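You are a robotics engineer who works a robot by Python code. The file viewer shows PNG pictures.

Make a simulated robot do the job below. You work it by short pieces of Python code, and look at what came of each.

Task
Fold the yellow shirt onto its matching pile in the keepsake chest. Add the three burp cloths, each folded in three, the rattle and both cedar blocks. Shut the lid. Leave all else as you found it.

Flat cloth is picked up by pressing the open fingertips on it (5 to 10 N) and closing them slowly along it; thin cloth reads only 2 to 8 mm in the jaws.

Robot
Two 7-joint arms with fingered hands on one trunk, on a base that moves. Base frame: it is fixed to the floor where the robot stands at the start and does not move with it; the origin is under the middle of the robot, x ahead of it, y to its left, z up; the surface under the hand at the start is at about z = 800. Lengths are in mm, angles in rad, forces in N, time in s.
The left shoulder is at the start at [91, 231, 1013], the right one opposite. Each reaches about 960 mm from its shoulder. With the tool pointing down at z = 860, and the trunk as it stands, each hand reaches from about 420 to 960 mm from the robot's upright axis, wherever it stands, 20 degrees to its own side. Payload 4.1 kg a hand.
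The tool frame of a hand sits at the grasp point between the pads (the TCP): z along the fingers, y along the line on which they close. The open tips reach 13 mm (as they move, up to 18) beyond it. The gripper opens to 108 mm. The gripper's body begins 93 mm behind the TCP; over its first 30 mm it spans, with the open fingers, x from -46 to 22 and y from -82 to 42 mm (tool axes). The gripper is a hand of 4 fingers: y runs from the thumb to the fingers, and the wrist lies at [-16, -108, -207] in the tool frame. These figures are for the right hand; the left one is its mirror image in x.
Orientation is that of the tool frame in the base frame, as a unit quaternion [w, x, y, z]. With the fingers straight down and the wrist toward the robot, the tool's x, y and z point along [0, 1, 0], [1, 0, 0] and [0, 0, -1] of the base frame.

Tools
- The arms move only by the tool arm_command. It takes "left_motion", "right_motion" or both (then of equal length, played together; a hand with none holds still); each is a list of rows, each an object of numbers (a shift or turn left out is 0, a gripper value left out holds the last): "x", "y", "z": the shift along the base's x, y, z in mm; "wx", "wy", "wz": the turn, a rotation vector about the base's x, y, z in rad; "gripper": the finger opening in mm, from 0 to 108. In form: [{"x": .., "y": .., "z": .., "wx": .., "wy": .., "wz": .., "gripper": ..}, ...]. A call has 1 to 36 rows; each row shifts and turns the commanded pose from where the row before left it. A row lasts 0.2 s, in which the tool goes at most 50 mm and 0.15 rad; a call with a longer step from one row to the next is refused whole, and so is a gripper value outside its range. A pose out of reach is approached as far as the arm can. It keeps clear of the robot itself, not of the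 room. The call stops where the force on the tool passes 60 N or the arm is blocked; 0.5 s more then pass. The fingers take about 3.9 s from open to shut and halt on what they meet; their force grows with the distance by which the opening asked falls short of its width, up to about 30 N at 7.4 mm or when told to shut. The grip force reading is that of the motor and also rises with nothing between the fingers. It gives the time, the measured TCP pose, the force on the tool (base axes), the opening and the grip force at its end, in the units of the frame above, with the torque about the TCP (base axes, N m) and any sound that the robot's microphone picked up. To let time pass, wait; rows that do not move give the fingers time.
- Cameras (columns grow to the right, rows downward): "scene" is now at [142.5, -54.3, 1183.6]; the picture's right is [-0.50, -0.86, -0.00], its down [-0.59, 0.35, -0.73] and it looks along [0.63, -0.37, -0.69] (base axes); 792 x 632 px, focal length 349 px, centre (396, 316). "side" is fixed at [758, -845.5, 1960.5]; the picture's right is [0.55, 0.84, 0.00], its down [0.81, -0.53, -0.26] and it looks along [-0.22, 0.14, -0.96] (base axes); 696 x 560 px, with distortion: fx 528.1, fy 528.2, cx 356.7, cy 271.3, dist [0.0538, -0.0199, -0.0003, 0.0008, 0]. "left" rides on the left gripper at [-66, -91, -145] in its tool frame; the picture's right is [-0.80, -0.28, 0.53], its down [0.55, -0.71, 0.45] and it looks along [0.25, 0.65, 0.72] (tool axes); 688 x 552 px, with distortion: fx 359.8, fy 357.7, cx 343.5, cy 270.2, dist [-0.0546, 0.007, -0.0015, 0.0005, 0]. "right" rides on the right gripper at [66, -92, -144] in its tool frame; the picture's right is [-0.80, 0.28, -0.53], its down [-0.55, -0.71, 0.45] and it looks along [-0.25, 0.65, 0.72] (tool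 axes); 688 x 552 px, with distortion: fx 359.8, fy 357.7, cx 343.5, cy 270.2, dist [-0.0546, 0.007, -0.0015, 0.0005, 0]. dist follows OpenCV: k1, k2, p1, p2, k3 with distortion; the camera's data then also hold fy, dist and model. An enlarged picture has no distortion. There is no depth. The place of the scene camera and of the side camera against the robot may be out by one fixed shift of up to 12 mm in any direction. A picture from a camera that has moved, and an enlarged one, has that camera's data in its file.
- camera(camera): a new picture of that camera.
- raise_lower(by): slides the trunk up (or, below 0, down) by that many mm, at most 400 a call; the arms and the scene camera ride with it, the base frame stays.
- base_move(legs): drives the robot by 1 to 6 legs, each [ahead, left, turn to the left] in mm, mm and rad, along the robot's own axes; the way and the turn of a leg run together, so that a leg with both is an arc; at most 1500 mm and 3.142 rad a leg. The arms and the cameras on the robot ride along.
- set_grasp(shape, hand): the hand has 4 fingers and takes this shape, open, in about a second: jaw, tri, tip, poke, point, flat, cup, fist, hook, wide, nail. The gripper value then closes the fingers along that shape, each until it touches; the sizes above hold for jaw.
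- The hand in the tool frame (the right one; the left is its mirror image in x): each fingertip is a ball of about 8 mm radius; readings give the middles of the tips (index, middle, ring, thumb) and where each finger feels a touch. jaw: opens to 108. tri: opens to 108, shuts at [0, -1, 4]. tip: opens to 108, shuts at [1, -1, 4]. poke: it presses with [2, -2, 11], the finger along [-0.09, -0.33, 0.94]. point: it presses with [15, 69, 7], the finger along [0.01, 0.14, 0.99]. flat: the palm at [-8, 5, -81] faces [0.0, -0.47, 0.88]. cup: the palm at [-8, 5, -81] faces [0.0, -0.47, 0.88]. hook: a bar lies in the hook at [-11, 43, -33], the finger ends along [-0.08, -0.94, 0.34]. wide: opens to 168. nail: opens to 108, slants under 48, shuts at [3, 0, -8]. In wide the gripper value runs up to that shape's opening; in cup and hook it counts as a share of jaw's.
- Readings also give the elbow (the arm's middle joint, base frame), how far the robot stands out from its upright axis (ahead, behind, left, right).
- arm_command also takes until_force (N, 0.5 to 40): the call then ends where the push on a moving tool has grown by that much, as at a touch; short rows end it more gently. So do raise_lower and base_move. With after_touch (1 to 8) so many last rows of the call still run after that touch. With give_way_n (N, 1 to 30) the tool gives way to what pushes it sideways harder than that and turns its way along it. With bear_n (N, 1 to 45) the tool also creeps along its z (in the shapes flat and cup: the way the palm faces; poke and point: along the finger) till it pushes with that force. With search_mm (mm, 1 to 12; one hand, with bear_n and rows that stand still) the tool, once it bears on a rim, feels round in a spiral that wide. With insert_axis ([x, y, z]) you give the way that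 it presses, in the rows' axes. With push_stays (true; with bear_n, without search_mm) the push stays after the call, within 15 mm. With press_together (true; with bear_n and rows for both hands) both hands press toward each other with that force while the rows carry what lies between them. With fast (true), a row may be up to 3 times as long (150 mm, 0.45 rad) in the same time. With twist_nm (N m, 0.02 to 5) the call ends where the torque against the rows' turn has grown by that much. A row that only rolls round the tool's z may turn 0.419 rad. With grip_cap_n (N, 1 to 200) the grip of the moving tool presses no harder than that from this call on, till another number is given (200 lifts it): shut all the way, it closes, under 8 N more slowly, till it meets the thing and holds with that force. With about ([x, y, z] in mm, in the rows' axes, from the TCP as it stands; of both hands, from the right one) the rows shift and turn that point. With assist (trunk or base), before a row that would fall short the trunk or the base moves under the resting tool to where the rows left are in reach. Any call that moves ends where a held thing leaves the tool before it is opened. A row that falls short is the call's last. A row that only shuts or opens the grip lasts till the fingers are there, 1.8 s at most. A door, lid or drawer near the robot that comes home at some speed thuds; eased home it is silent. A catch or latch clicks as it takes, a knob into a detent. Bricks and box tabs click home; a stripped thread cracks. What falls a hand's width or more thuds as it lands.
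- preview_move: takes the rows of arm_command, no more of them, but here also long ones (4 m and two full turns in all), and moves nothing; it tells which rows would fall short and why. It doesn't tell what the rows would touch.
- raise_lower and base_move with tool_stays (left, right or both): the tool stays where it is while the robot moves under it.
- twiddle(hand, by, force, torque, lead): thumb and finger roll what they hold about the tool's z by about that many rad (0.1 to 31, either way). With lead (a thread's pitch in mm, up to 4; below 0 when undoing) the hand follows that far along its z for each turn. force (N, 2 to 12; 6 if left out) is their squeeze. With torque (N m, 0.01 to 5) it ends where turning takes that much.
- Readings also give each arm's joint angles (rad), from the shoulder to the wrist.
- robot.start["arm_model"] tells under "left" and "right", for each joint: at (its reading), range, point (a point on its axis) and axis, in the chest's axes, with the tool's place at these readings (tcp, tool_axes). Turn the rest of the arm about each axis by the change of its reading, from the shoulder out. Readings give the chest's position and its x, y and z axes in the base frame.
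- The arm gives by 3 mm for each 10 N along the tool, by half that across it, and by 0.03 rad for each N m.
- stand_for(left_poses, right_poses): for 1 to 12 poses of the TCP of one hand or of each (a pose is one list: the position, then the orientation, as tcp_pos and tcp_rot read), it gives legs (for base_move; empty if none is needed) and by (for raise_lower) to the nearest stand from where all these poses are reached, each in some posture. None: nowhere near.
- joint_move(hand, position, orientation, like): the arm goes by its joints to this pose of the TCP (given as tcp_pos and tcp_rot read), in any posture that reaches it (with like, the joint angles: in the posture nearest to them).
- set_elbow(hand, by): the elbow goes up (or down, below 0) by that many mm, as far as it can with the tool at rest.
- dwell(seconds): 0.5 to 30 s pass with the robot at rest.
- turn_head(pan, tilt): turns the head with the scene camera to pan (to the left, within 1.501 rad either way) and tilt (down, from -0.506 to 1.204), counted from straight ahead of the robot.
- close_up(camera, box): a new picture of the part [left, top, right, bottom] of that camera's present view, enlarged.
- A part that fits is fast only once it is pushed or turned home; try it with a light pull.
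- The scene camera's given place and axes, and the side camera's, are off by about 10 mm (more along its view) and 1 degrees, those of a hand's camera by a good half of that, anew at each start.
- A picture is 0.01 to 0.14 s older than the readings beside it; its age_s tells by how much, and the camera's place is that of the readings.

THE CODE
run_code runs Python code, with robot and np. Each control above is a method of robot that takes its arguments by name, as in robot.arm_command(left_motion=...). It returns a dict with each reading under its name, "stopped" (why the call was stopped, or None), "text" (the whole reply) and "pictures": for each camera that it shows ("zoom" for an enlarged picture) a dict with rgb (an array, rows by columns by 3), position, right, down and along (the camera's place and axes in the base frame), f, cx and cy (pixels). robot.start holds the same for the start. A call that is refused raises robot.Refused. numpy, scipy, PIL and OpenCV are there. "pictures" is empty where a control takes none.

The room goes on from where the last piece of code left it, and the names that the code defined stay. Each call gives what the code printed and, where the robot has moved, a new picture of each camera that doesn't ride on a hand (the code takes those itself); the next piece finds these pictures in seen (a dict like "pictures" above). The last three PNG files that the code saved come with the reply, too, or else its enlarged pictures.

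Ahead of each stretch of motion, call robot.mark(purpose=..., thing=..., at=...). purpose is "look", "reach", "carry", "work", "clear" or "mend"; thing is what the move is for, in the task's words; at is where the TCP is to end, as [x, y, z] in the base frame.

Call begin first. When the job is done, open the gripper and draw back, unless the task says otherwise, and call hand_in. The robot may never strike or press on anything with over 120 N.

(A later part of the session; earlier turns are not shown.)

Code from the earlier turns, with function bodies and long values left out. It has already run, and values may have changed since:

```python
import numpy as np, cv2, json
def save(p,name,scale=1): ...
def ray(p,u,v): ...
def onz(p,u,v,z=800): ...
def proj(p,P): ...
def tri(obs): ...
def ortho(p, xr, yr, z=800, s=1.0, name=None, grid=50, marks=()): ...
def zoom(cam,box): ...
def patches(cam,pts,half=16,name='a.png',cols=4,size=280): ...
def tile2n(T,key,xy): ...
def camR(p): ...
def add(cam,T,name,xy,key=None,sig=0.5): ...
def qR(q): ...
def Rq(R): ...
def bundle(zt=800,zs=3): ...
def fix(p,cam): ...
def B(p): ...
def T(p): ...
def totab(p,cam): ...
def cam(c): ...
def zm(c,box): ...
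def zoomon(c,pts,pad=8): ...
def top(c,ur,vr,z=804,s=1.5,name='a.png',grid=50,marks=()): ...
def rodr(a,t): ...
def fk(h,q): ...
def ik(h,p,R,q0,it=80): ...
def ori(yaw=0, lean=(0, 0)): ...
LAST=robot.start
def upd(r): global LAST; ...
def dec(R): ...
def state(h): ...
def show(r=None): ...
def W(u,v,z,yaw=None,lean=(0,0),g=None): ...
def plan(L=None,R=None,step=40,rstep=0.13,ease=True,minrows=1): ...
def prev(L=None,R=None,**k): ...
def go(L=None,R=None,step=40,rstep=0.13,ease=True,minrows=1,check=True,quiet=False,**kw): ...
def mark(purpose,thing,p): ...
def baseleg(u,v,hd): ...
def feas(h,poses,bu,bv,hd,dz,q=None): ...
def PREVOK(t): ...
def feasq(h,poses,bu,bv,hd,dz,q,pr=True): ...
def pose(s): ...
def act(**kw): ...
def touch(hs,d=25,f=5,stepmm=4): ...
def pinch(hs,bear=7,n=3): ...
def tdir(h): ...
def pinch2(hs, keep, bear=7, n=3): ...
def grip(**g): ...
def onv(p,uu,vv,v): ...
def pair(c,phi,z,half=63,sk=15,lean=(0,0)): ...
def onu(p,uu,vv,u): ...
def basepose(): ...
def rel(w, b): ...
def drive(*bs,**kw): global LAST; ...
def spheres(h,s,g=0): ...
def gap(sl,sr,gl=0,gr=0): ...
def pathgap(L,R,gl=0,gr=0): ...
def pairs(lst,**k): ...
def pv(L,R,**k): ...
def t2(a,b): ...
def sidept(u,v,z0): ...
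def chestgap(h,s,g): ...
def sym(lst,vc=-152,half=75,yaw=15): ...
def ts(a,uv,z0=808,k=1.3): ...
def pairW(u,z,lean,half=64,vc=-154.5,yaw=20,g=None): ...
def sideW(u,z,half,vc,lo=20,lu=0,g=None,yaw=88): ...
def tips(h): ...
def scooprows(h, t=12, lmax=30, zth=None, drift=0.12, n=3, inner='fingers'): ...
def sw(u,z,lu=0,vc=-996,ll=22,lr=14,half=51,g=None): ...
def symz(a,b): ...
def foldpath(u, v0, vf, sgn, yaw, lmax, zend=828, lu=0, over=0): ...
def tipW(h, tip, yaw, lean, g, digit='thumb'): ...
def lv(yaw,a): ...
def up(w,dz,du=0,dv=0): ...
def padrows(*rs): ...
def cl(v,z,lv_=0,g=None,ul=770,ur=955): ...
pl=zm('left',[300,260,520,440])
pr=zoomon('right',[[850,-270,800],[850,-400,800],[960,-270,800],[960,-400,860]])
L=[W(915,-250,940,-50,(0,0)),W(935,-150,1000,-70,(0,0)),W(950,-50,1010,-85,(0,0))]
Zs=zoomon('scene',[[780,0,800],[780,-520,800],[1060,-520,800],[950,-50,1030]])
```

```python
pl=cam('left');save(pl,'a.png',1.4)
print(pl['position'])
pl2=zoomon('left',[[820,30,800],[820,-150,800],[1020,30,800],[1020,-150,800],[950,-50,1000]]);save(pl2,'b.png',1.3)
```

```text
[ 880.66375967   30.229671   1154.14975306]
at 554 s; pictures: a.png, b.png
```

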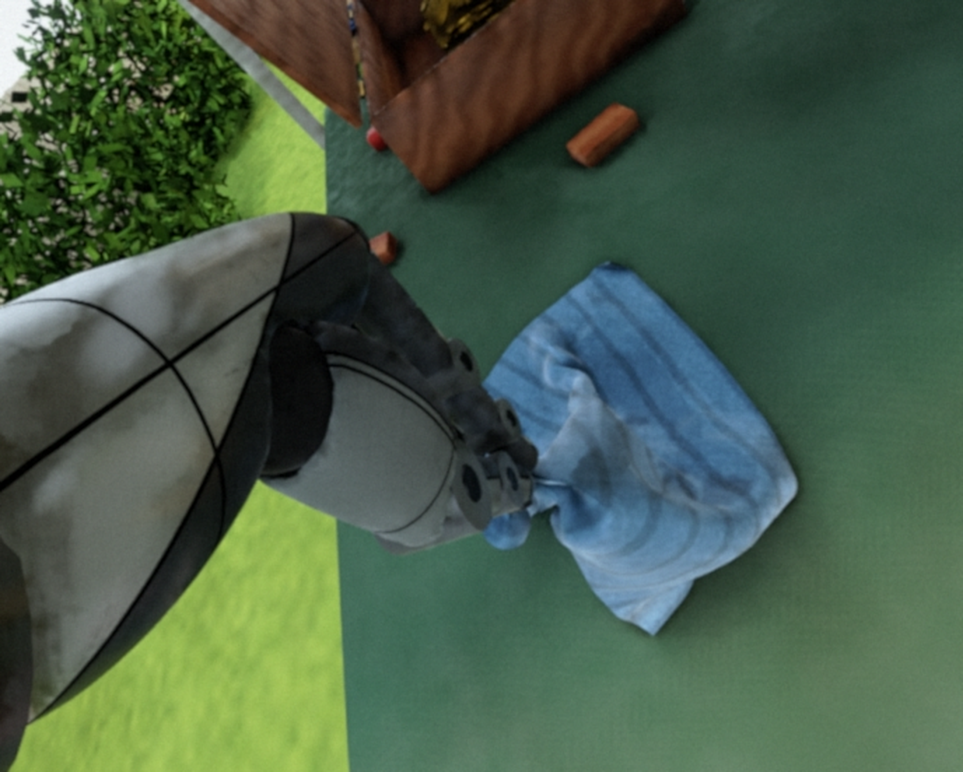

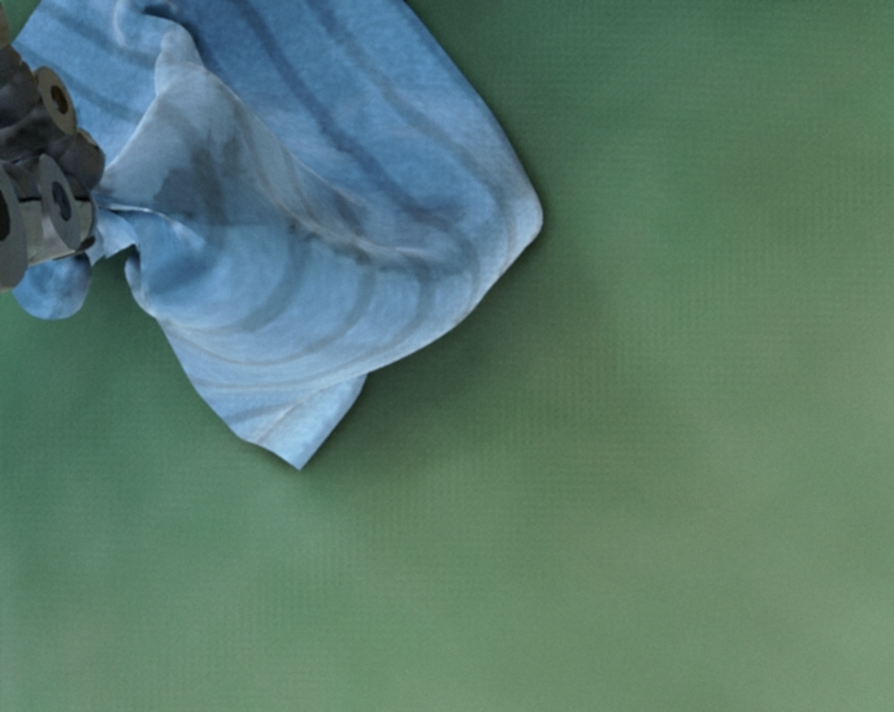

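```python
print(onz(pl2,300/1.3,470/1.3,802).round(),onz(pl2,365/1.3,378/1.3,802).round(),onz(pl2,240/1.3,438/1.3,805).round())
go(L=[W(985,-58,950,-88,(0,0))],R=[W(760,-480,1020,80,(0,0))],step=35,quiet=True)
drive((390,-300,0))
print(LAST['left_fingertips'])
Zd=top('side',(780,1200),(-400,100),803,2,'a.png')
Zs=top('scene',(780,1200),(-400,100),803,2,'b.png')
pl=cam('left');save(pl,'c.png',1.3)
```

```text
[964. -18. 802.] [928. -39. 802.] [981. -34. 805.]
t 557.7 stopped: None
  left [1126.9  -16.6  950.5  -87.5   -0.2   -0. ] F [-0.4 -0.8  0.8] w 0.0 gf 20.0 elbow [ 797.  148. 1208.]
  right [ 907.1 -441.  1020.3   80.6   -0.1   -0.2] F [-0.9 -0.   0.2] w 41.8 gf 0.1 elbow [ 714. -840. 1237.]
  base [ 389.1 -297.8] 0.3 chest z 1224.6
[[-8.2, 3.1, 5.3], [9.0, -3.3, 1.9], [27.2, -0.3, 0.9], [-1.2, -6.9, 2.3]]
at 558 s; pictures: scene, side, a.png, b.png, c.png
```

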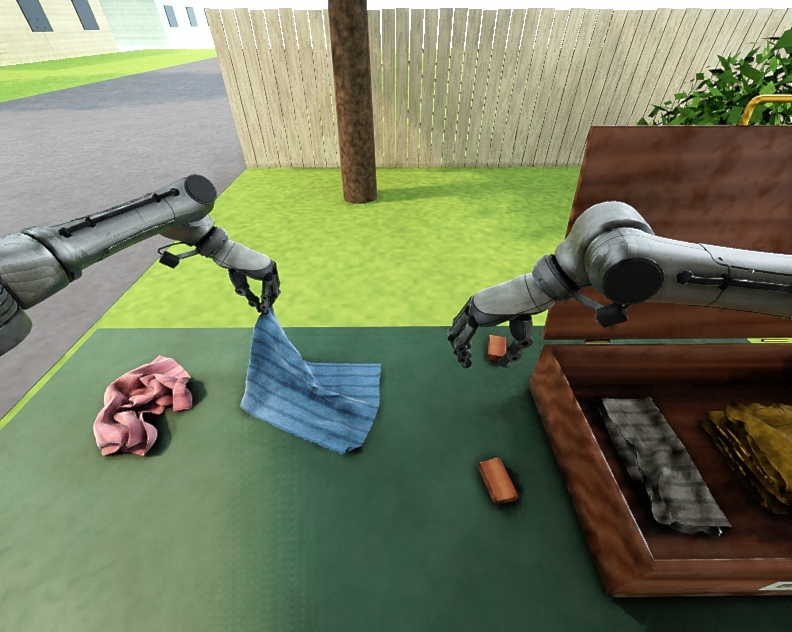

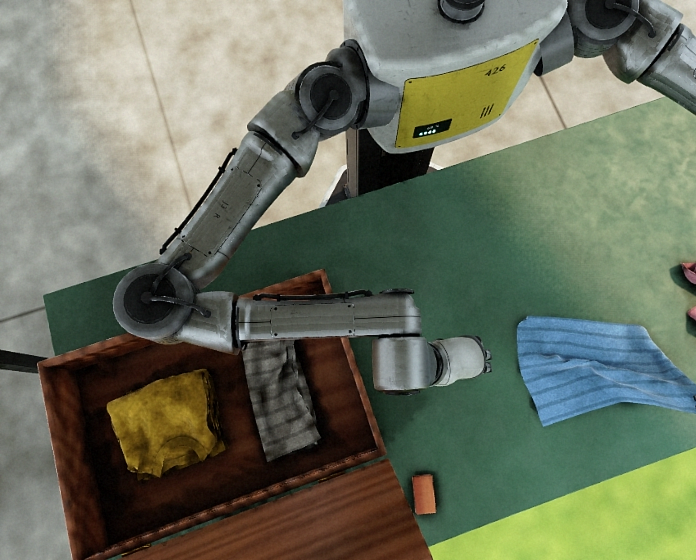

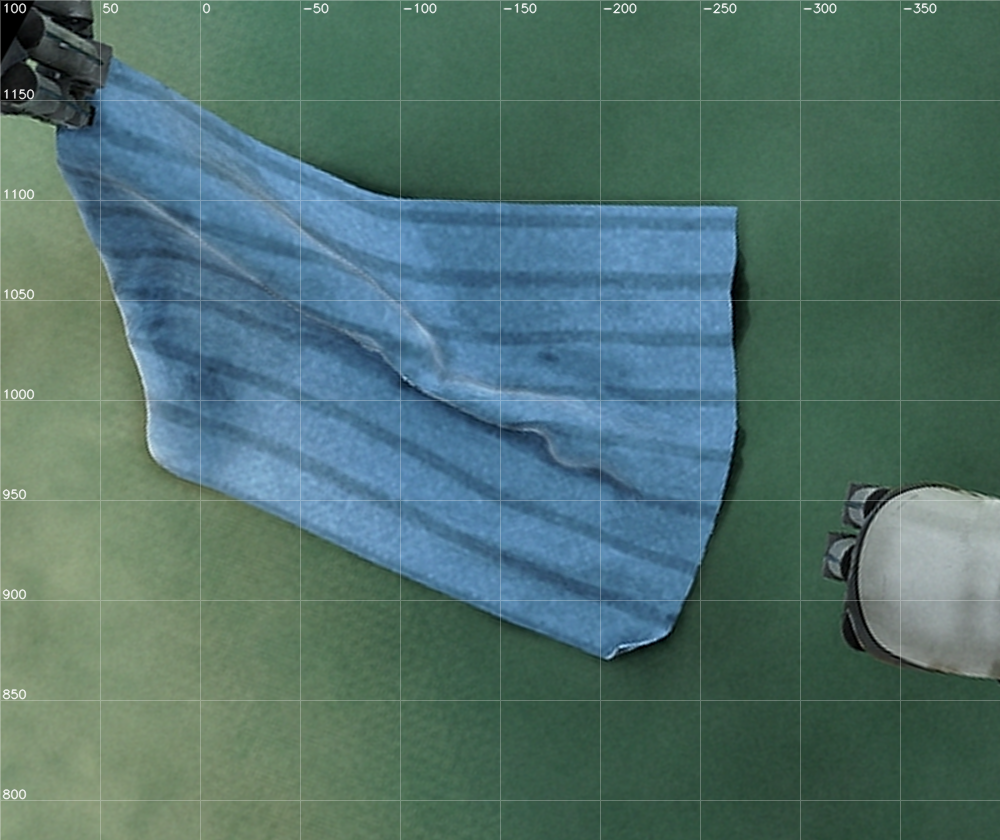

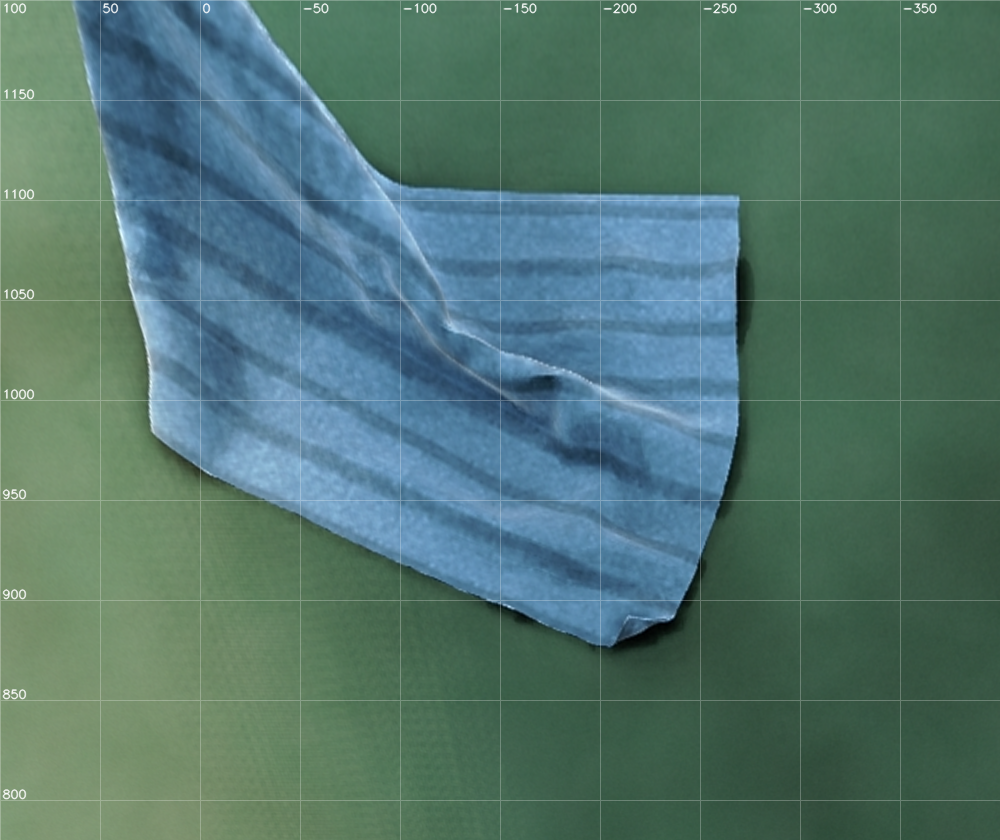

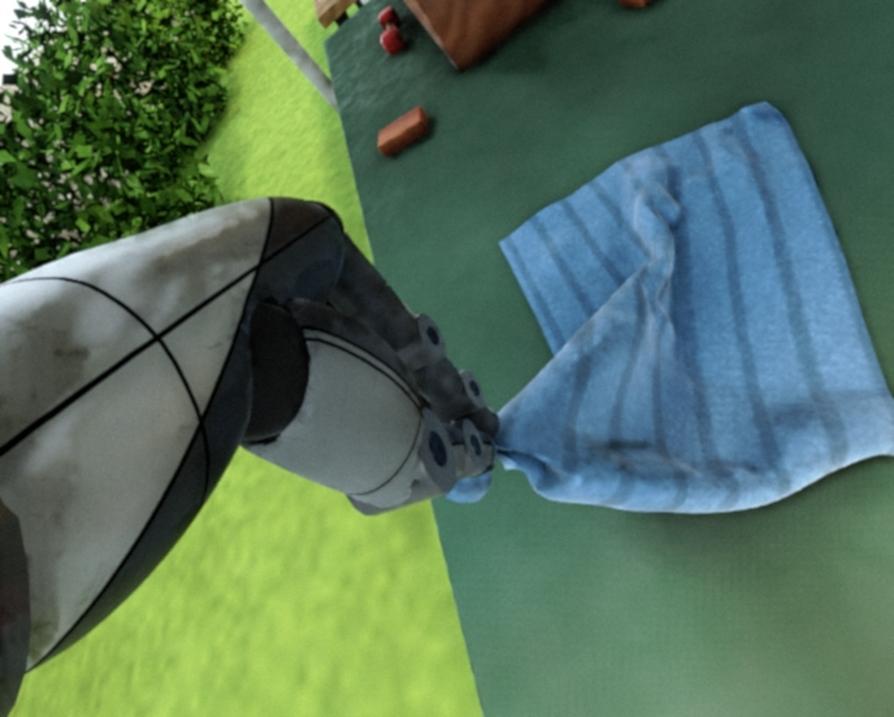

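```python
mark('clear','blue burp cloth corner',[1110,15,845])
go(L=[W(1120,0,900,-88),W(1108,18,842,-88,(0,5))],R=[W(990,-380,960,85,(0,0),g=38),W(1060,-300,905,87,(0,0))],step=35,quiet=True)
grip(left=42)
go(L=[W(1095,25,885,-90,(0,3)),W(1000,-50,915,-95,(0,0)),W(915,-180,890,-102,(0,0))],R=[W(1070,-270,890,87,(0,0)),W(1075,-245,875,88,(0,0)),W(1076,-235,860,88,(0,-0.5))],step=40)
Zd=top('side',(820,1180),(-330,100),803,2.4,'a.png')
Zs=top('scene',(820,1180),(-330,100),803,2.4,'b.png')
pl=zoomon('left',[[840,-170,800],[840,-290,800],[980,-170,800],[980,-290,830]]);ortho(pl,(840,980),(-300,-160),802,5,'c.png',20)
```

```text
t 565.1 stopped: None
  left [ 915.7 -179.4  889.5 -101.9   -0.     0.2] F [ 0.4 -1.4 -0.8] w 41.8 gf 0.1 elbow [ 757.  195. 1186.]
  right [1076.5 -234.8  859.7   88.3    0.    -0.3] F [ 0.5 -0.3  0.7] w 39.5 gf 0.1 elbow [ 844. -586. 1123.]
  base [ 389.  -297.8] 0.3 chest z 1223.6
at 565 s; pictures: scene, side, a.png, b.png, c.png
```

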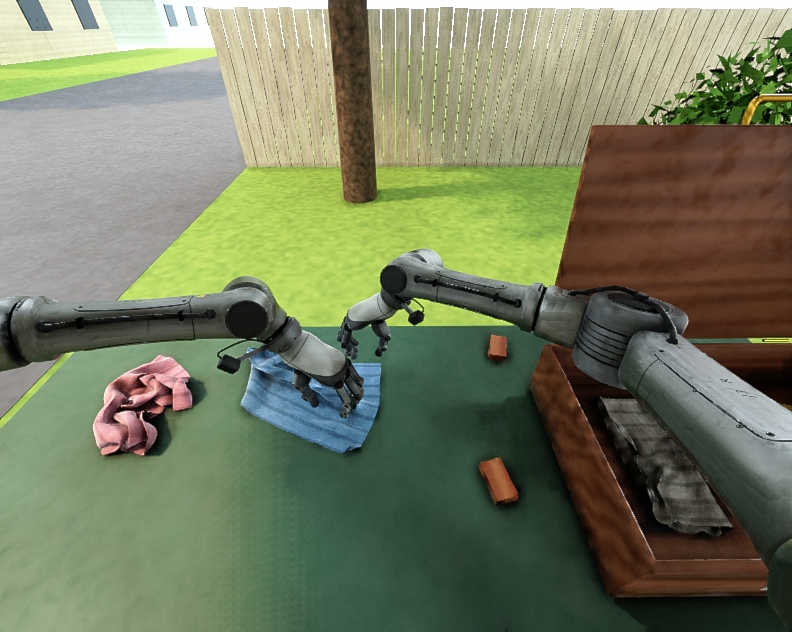

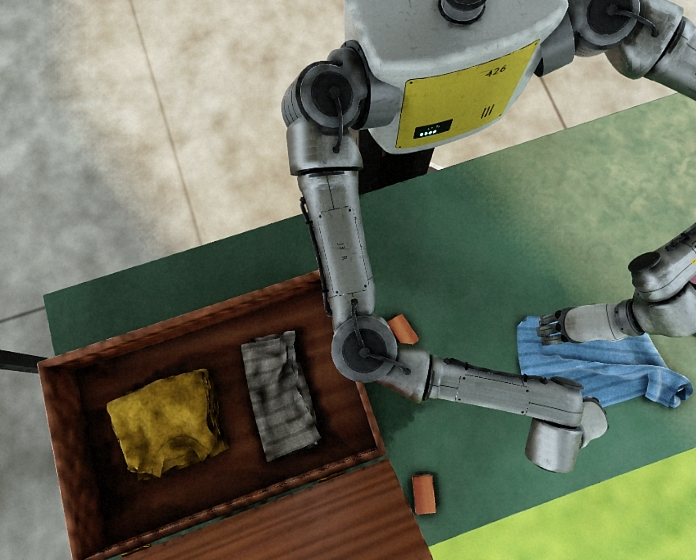

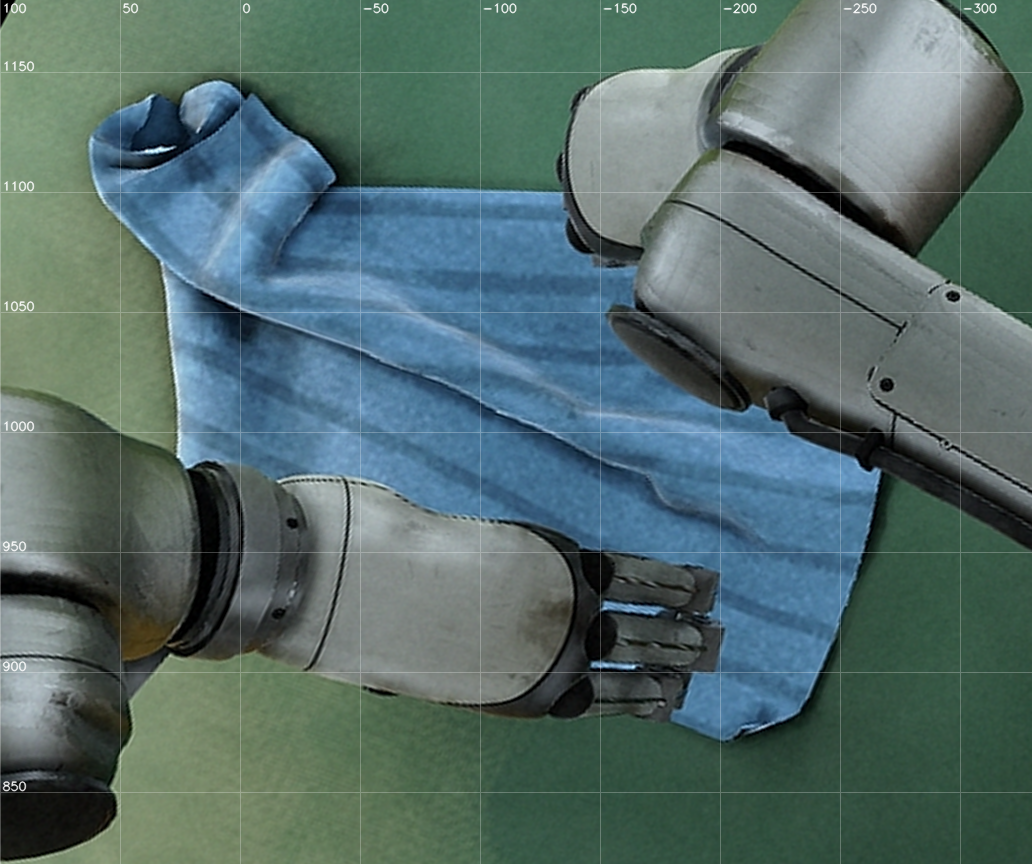

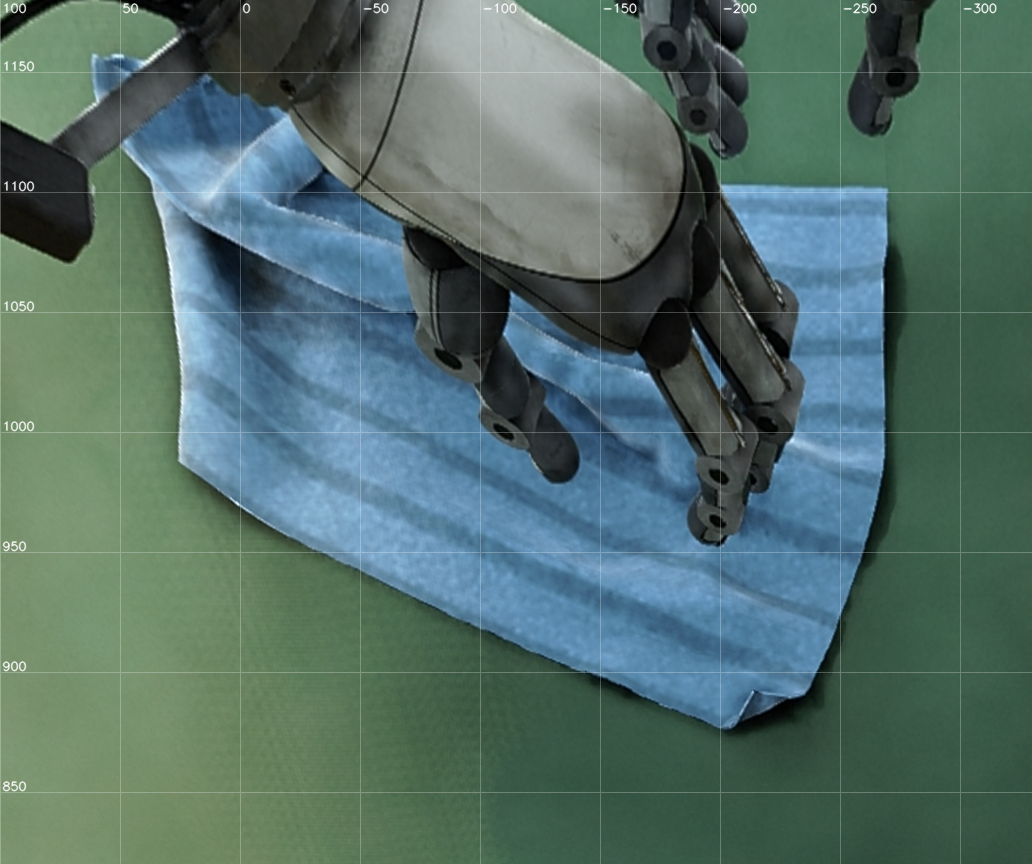

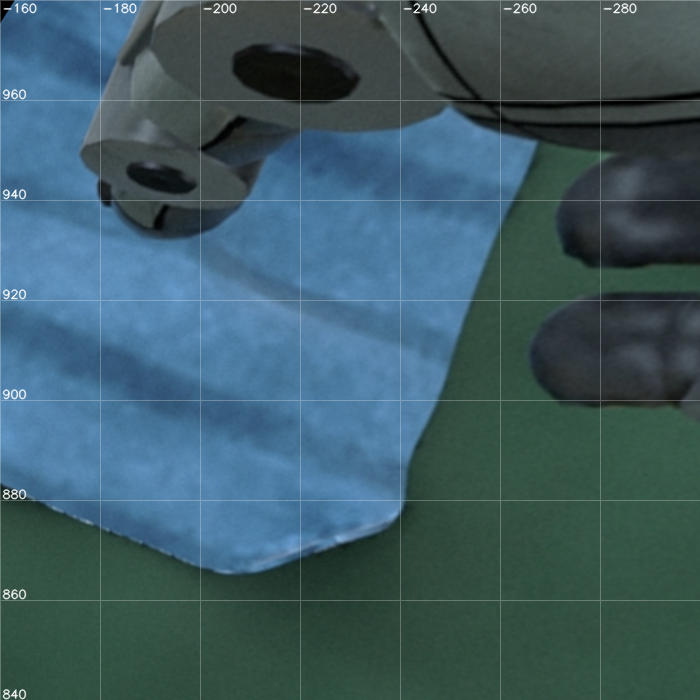

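```python
mark('reach','blue burp cloth right edge',[1077,-233,815])
aL=tipW('left',(881,-248,816),-108,lv(-108,0.8),42,'fingers');aR=tipW('right',(1077,-260,817),88,lv(88,-0.9),36)
L=[up(aL,25,2,3),aL];R=[up(aR,20),aR]
print(pathgap(L,R,42,38),pv(L,R,step=25))
go(L=L,R=R,step=25,quiet=True)
touch(['left','right'],d=12,stepmm=3)
print(tips('left'),tips('right'))
pinch2(['left','right'],{'left':-0.7,'right':0.3},bear=8)
sl,sr=state('left'),state('right')
mark('work','blue burp cloth spreading',[1060,40,1180])
go(L=[W(sl[0]-3,sl[1]+3,852,-100,(0,0))],R=[W(sr[0]+1,sr[1]+8,852,88,(0,0))],step=16)
print(LAST['left_fingertips'],LAST['right_fingertips'])
save(cam('left'),'a.png',1.1);save(cam('right'),'b.png',1.1)
```

```text
[(94, 11, 20), (95, 11, 20)] (5, 'every row is in reach')
t 568.0 stopped: stopped in row 4 (left hand): the force on the tool changed by as much as was asked; the commanded pose now lies on the row's line, as far along as the tool got
  left [ 889.5 -220.8  813.7 -108.1   -0.4   -0.8] F [ 0.4 -1.5  1.2] w 41.8 gf 0.1 elbow [ 774.  159. 1133.]
  right [1078.  -234.2  813.9   88.1   -0.    -0.6] F [-0.1 -0.7  1.3] w 36.6 gf 0.1 elbow [ 837. -571. 1100.]
  base [ 389.  -297.8] 0.3 chest z 1224.3
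  ! left_touch: [[-13.0, 29.8, 13.9], -, -, -]
[[ 873.4 -245.9  809. ]
 [ 889.9 -250.3  809.6]
 [ 906.8 -257.3  812.9]
 [ 899.9 -193.7  811.6]] [[1070.8 -208.6  809.5]
 [1088.9 -208.1  810.1]
 [1107.1 -208.4  813.7]
 [1079.1 -260.7  810.5]]
t 570.9 stopped: None
  left [ 894.4 -207.9  814.2 -108.2   -0.6   -0.9] F [-0.1 -2.3  6.2] w 0.0 gf 20.0 elbow [ 769.  166. 1136.]
  right [1078.1 -228.6  813.9   88.1   -0.2   -0.9] F [-0.9 -0.5  7.4] w 0.0 gf 20.3 elbow [ 838. -566. 1099.]
  base [ 389.  -297.8] 0.3 chest z 1224.5
  ! left_touch: [-, [13.8, -0.1, 14.4], -, -]
left [[-8.6, 4.0, 4.3], [9.4, 2.3, 4.5], [27.0, 0.2, 0.8], [-0.9, -10.3, 4.3]] [None, [13.8, -0.1, 14.4], None, None]
right [[8.3, 2.1, 4.1], [-9.9, 3.0, 3.2], [-28.2, 1.1, 0.7], [0.9, -5.4, 3.7]] None
t 572.6 stopped: None
  left [ 891.6 -203.9  849.6  -99.9   -0.     0.2] F [ 0.5 -1.   0.3] w 0.0 gf 19.9 elbow [ 756.  187. 1153.]
  right [1078.7 -220.8  849.1   87.8   -0.     0.1] F [-1.2 -0.  -1.4] w 0.0 gf 19.2 elbow [ 844. -568. 1118.]
  base [ 389.  -297.8] 0.3 chest z 1224.4
[[-9.6, 4.4, 4.4], [12.2, 1.7, 4.8], [27.0, 0.2, 0.8], [-1.0, -6.3, 3.0]] [[8.3, 2.1, 4.1], [-11.6, 1.6, 2.9], [-28.2, 1.1, 0.7], [0.9, -5.4, 3.7]]
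at 573 s; pictures: scene, side, a.png, b.png
```

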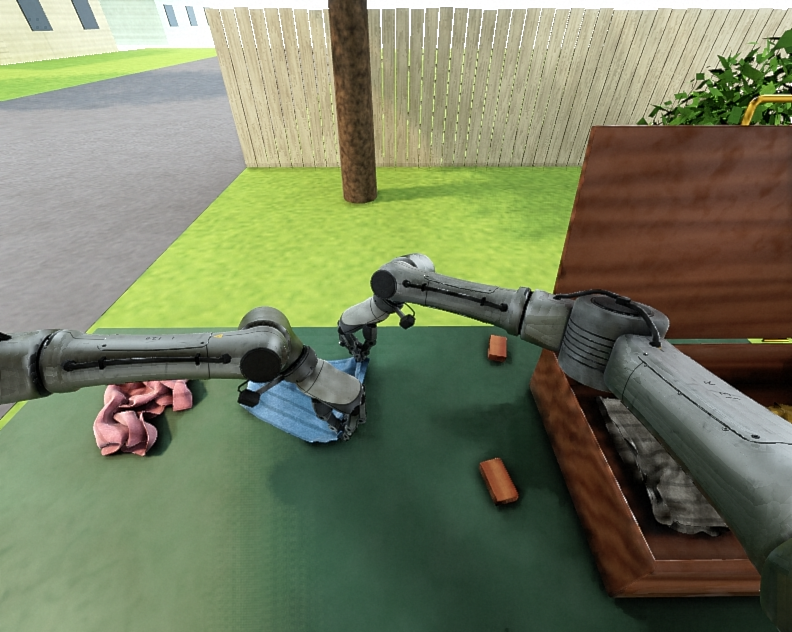

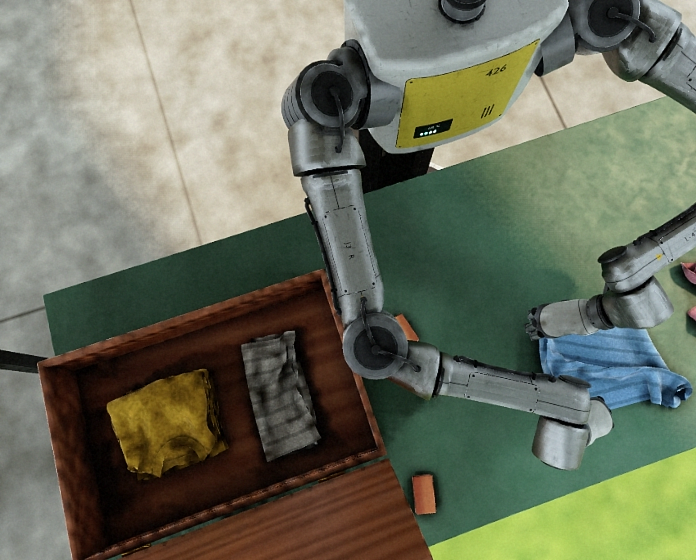

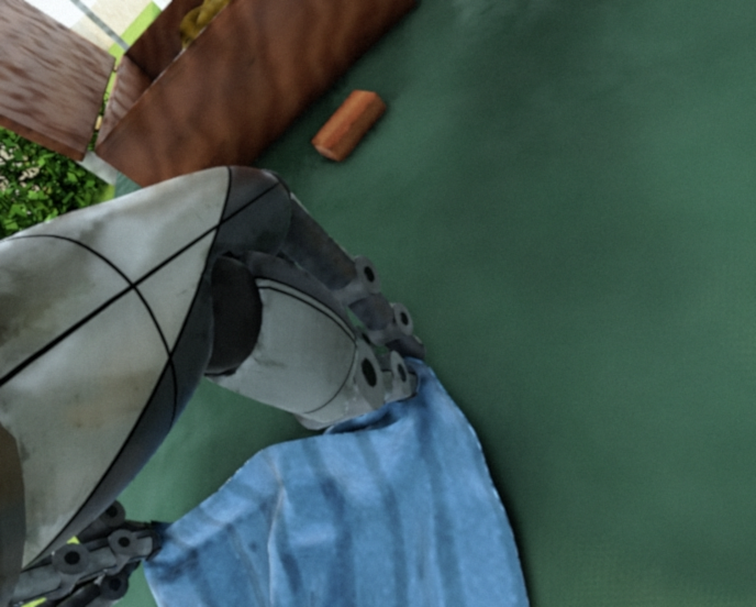

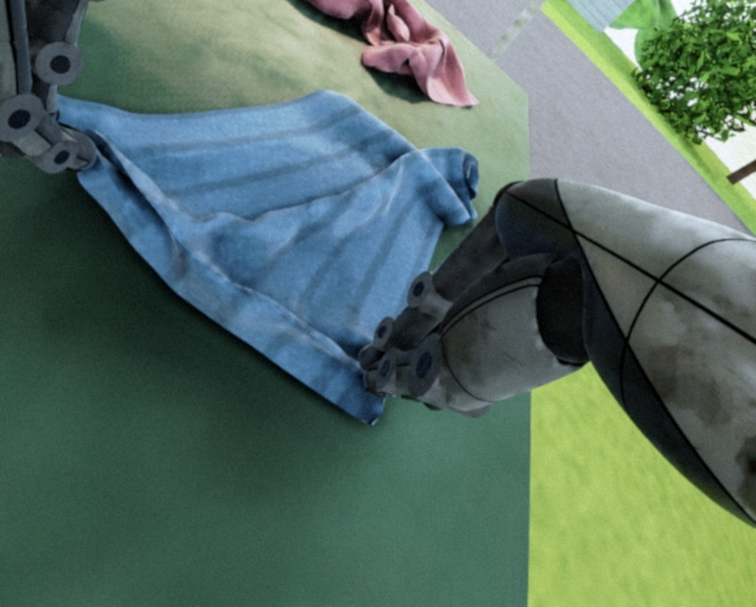

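```python
def hb(v,z,lv_=0,g=None,un=880,sp=197,far='right',lu=0,dvr=0):
    if far=='right': return W(un,v,z,-90,(0,lv_),g=g),W(un+sp,v+dvr,z,88,(lu,lv_),g=g)
    return W(un+sp,v,z,-88,(lu,lv_),g=g),W(un,v+dvr,z,90,(0,lv_),g=g)
P=[hb(-195,930,un=888,sp=192,dvr=-8),hb(-180,1060,un=884),hb(-170,1195)]
L=[p[0] for p in P];R=[p[1] for p in P]
print(pathgap(L,R),pv(L,R,step=35))
bp=basepose()
for h,w in (('left',L),('right',R)): feasq(h,w,bp[0],bp[1],0,239,np.array(LAST[h+'_joint angles']))
```

```text
[(92, 11, 20), (92, 11, 20), (92, 11, 20)] (12, 'every row is in reach')
    [ 888. -195.  930.  -90.    0.    0.] 0.31 [ 1.01  1.04 -1.13  2.21  1.51 -0.92 -0.29] elbow [ 736.  212. 1164.]
    [ 884. -180. 1060.  -90.    0.    0.] 0.25 [ 1.15  1.15 -0.91  2.26  1.79 -1.08 -0.26] elbow [ 732.  226. 1229.]
    [ 880. -170. 1195.  -90.    0.    0.] 0.35 [ 1.33  1.18 -0.72  2.16  2.07 -1.29 -0.22] elbow [ 735.  219. 1288.]
    [1080. -203.  930.   88.    0.    0.] 0.74 [ 1.25  0.34 -1.03  1.23  1.55 -1.1  -0.56] elbow [ 846. -552. 1138.]
    [1081. -180. 1060.   88.    0.    0.] 0.76 [ 1.44  0.36 -0.97  1.23  1.65 -1.22 -0.46] elbow [ 860. -536. 1215.]
    [1077. -170. 1195.   88.    0.    0.] 0.65 [ 1.66  0.36 -0.91  1.11  1.77 -1.36 -0.43] elbow [ 858. -512. 1300.]
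at 573 s; pictures: scene, side
```

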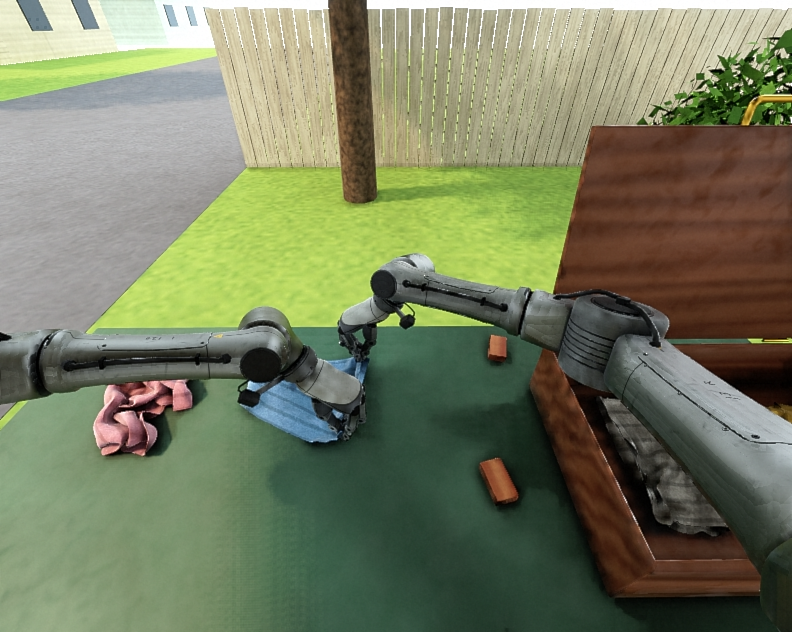

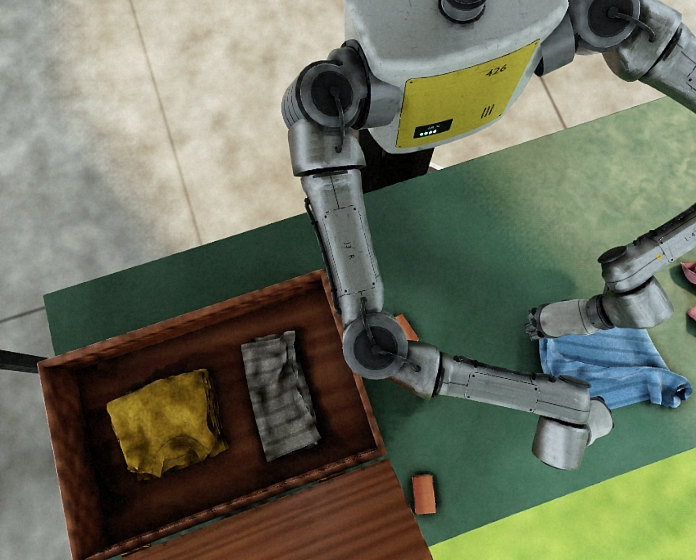

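```python
go(L=L,R=R,step=35)
print(LAST['left_fingertips'],LAST['right_fingertips'])
Zs=zoomon('scene',[[830,-60,800],[830,-280,800],[1120,-60,800],[880,-170,1200]]);save(Zs,'a.png',1.2)
Zd=zoomon('side',[[830,0,800],[830,-250,800],[1120,0,800],[1120,-250,800],[880,-170,1200],[1080,-170,1200]]);save(Zd,'b.png',1.3)
save(cam('right'),'c.png',1.1)
```

```text
t 576.3 stopped: None
  left [ 879.4 -170.1 1194.3  -89.9    0.1   -0.5] F [ 1.  -1.1  1.2] w 0.0 gf 19.8 elbow [ 715.  223. 1338.]
  right [1077.5 -169.3 1194.6   88.3   -0.     0.1] F [-1.6  0.9 -1. ] w 0.0 gf 20.1 elbow [ 861. -524. 1312.]
  base [ 389.  -297.8] 0.3 chest z 1225.3
[[-9.1, 6.4, 5.6], [12.2, 1.7, 4.8], [27.0, 0.2, 0.8], [-1.0, -6.3, 3.0]] [[8.3, 2.1, 4.1], [-11.6, 1.6, 2.9], [-28.2, 1.1, 0.7], [0.9, -5.4, 3.7]]
at 578 s; pictures: scene, side, a.png, b.png, c.png
```

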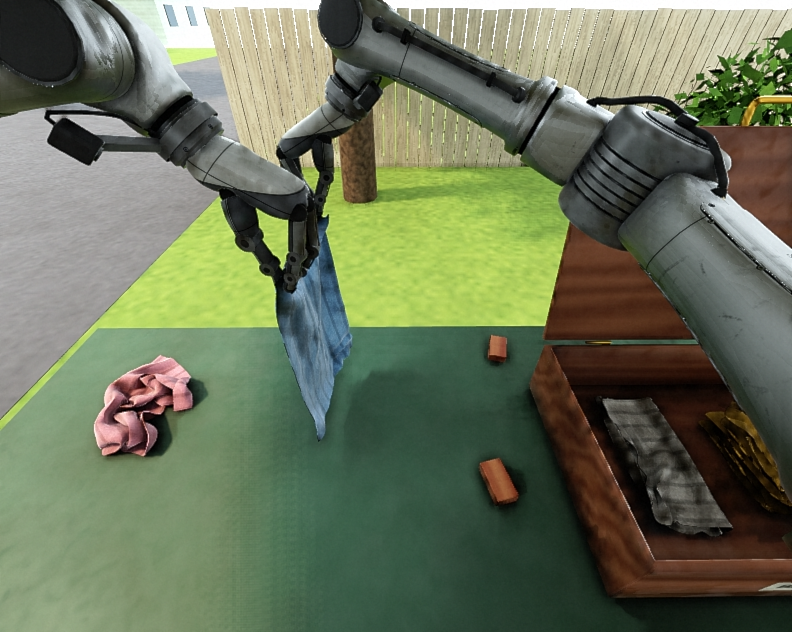

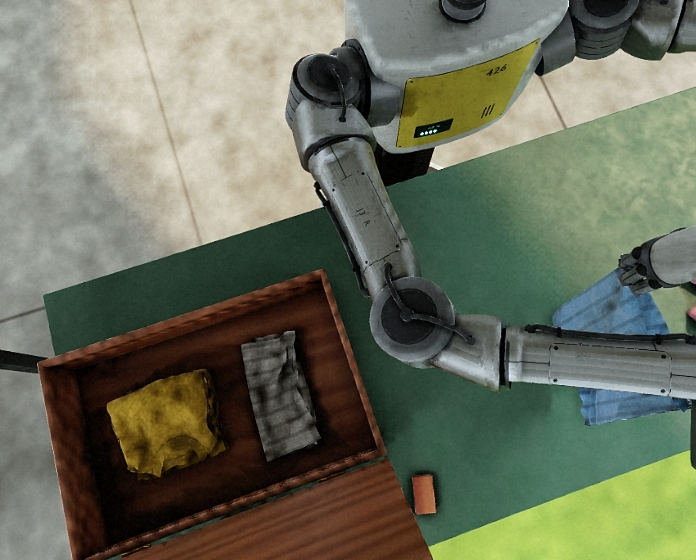

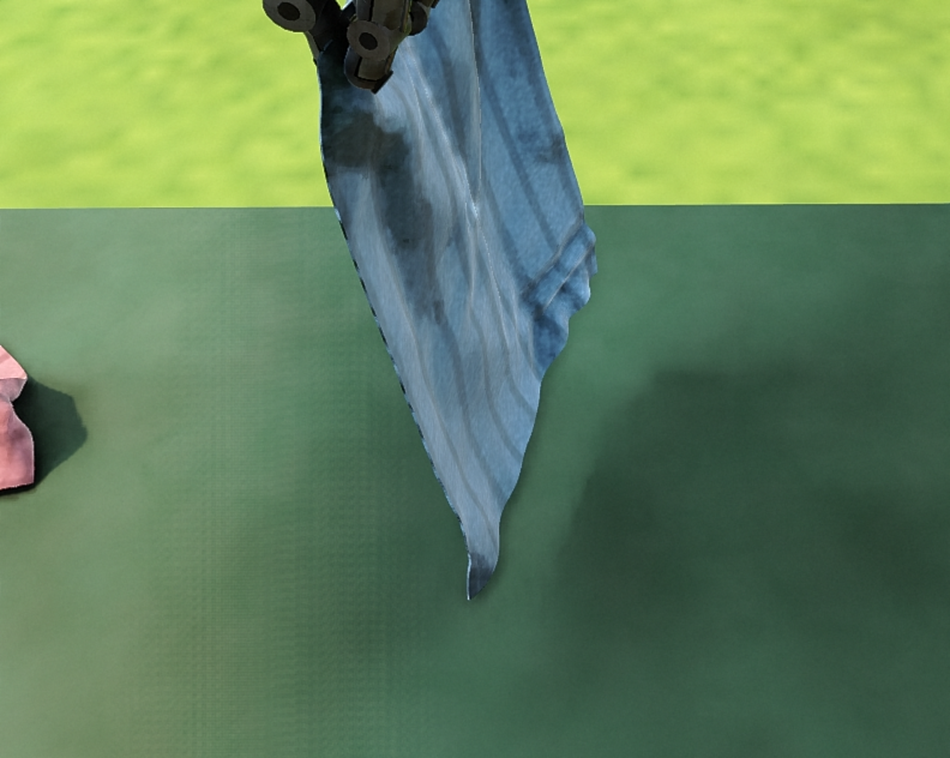

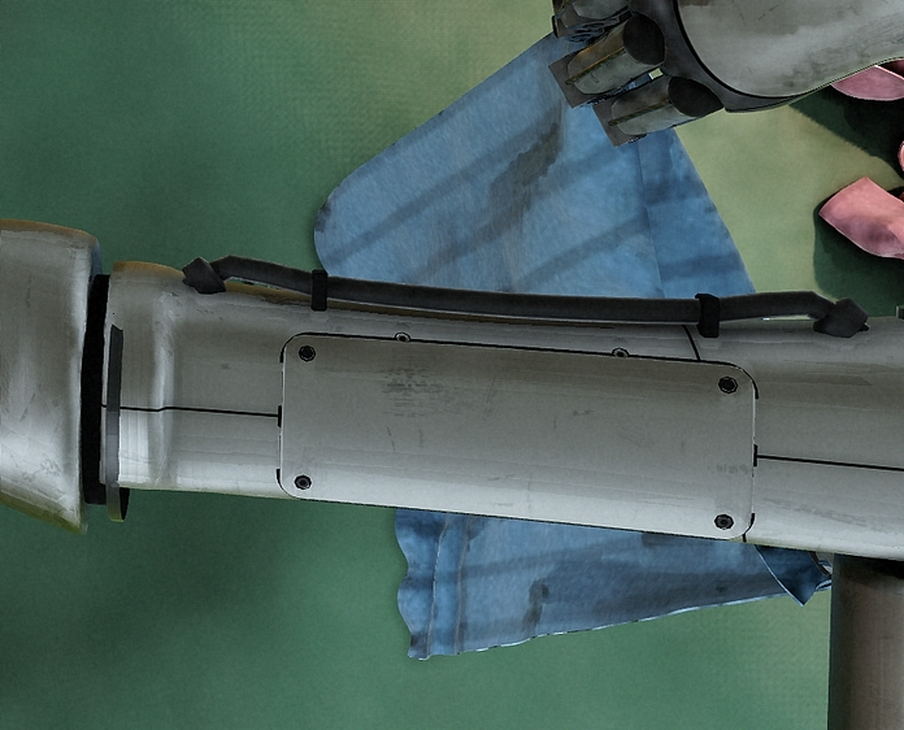

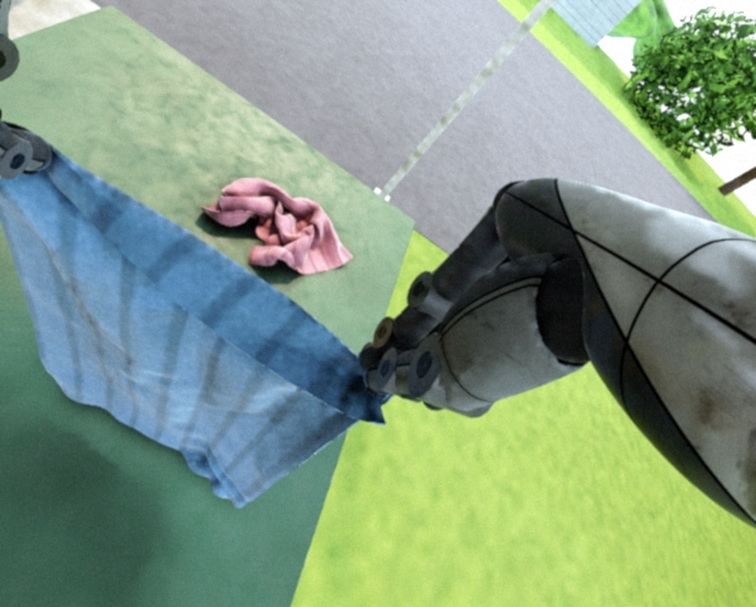

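```python
pr=cam('right')
print('near',tri([(Zs,470/1.2,598/1.2),(Zd,322/1.3,208/1.3),(pr,42/1.1,360/1.1)]))
print('far',tri([(Zs,592/1.2,232/1.2),(Zd,415/1.3,658/1.3),(pr,240/1.1,504/1.1)]))
pr2=zoomon('right',[[830,-170,800],[830,-170,900],[1120,-170,800],[1120,-170,900]]);save(pr2,'a.png',1.3)
pl=cam('left');save(pl,'b.png',1.2)
pl2=zoomon('left',[[830,-140,800],[830,-200,800],[830,-170,900],[1120,-170,800],[1120,-170,900]]);save(pl2,'c.png',1.3)
```

```text
near (array([ 876.16169755, -159.04081744,  859.01851221]), [9.9, 11.8, 10.7])
far (array([1108.63780496, -210.25614651,  888.59439318]), [3.9, 7.4, 9.9])
at 579 s; pictures: a.png, b.png, c.png
```

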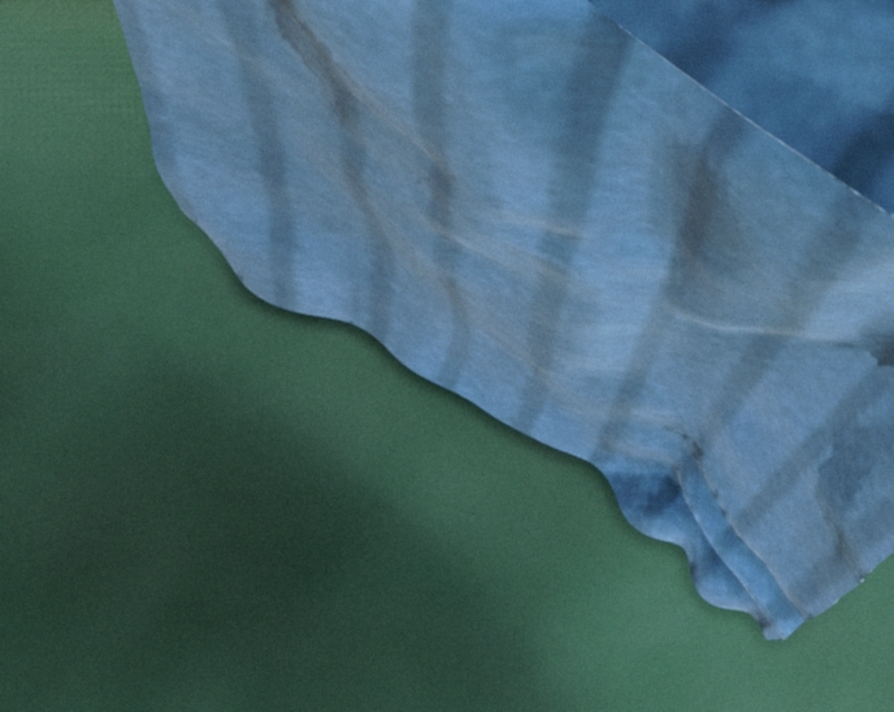

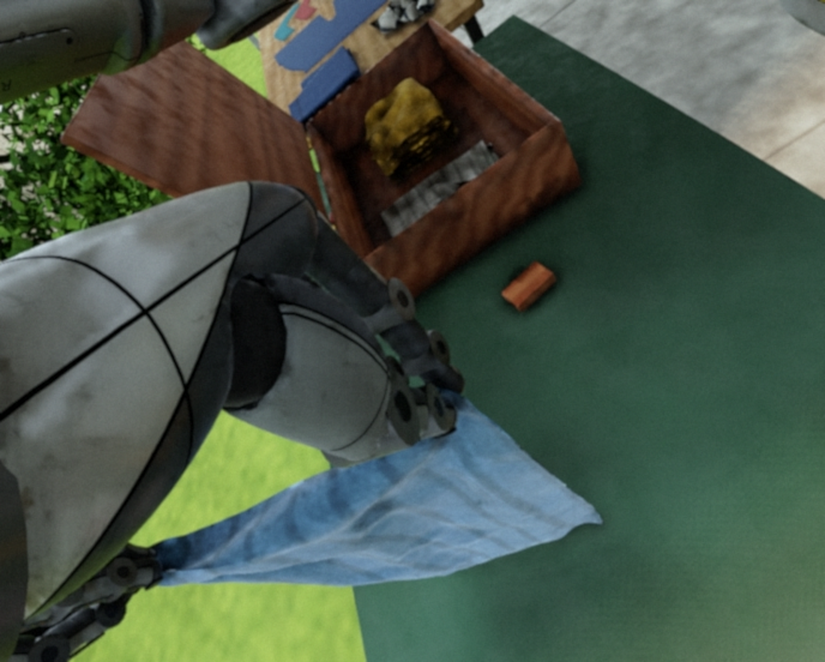

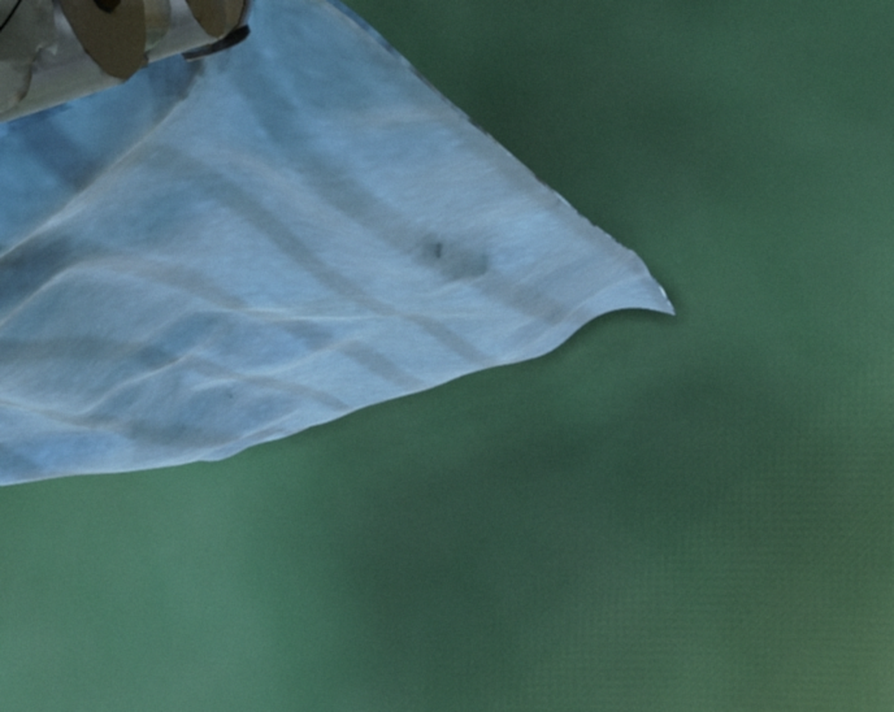

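```python
drive((389,-100,0))
P=[hb(24,1160,un=880),hb(-35,1105),hb(-125,1025),hb(-215,940,-4),hb(-305,868,-6,dvr=8)]
L=[p[0] for p in P];R=[p[1] for p in P]
print(pathgap(L,R),pv(L,R,step=32))
go(L=L,R=R,step=32)
print(LAST['left_fingertips'],LAST['right_fingertips'])
Zd=top('side',(800,1180),(-360,120),803,2.4,'a.png')
Zs=top('scene',(800,1180),(-360,120),803,2.4,'b.png')
save(cam('right'),'c.png',1.1)
```

```text
t 581.2 stopped: None
  left [ 879.2   27.  1194.   -90.2    0.1   -0.2] F [ 0.8 -0.3  0.5] w 0.0 gf 20.0 elbow [ 715.  420. 1342.]
  right [1077.3   26.7 1195.    88.     0.1    0. ] F [-2.3  1.2 -1. ] w 0.0 gf 19.7 elbow [ 859. -328. 1312.]
  base [ 385.4 -100.9] 0.2 chest z 1224.0
[(92, 11, 20), (92, 11, 20), (92, 11, 20), (92, 11, 20), (88, 11, 20)] (16, 'every row is in reach')
t 586.0 stopped: None
  left [ 880.4 -305.3  867.9  -90.1   -0.2   -6. ] F [ 0.1 -0.7  1.2] w 0.0 gf 20.0 elbow [ 851.  119. 1143.]
  right [1076.8 -297.4  867.4   88.     0.1   -5.9] F [-1.2 -0.6  0.1] w 0.0 gf 20.8 elbow [ 771. -556. 1120.]
  base [ 385.5 -101.1] 0.2 chest z 1223.9
[[-9.1, 6.4, 5.6], [12.4, 1.5, 5.7], [27.0, 0.2, 0.8], [-1.0, -6.3, 3.0]] [[9.0, 2.7, 4.4], [-11.6, 1.6, 2.9], [-28.2, 1.1, 0.7], [1.3, -3.7, 3.2]]
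at 586 s; pictures: scene, side, a.png, b.png, c.png
```

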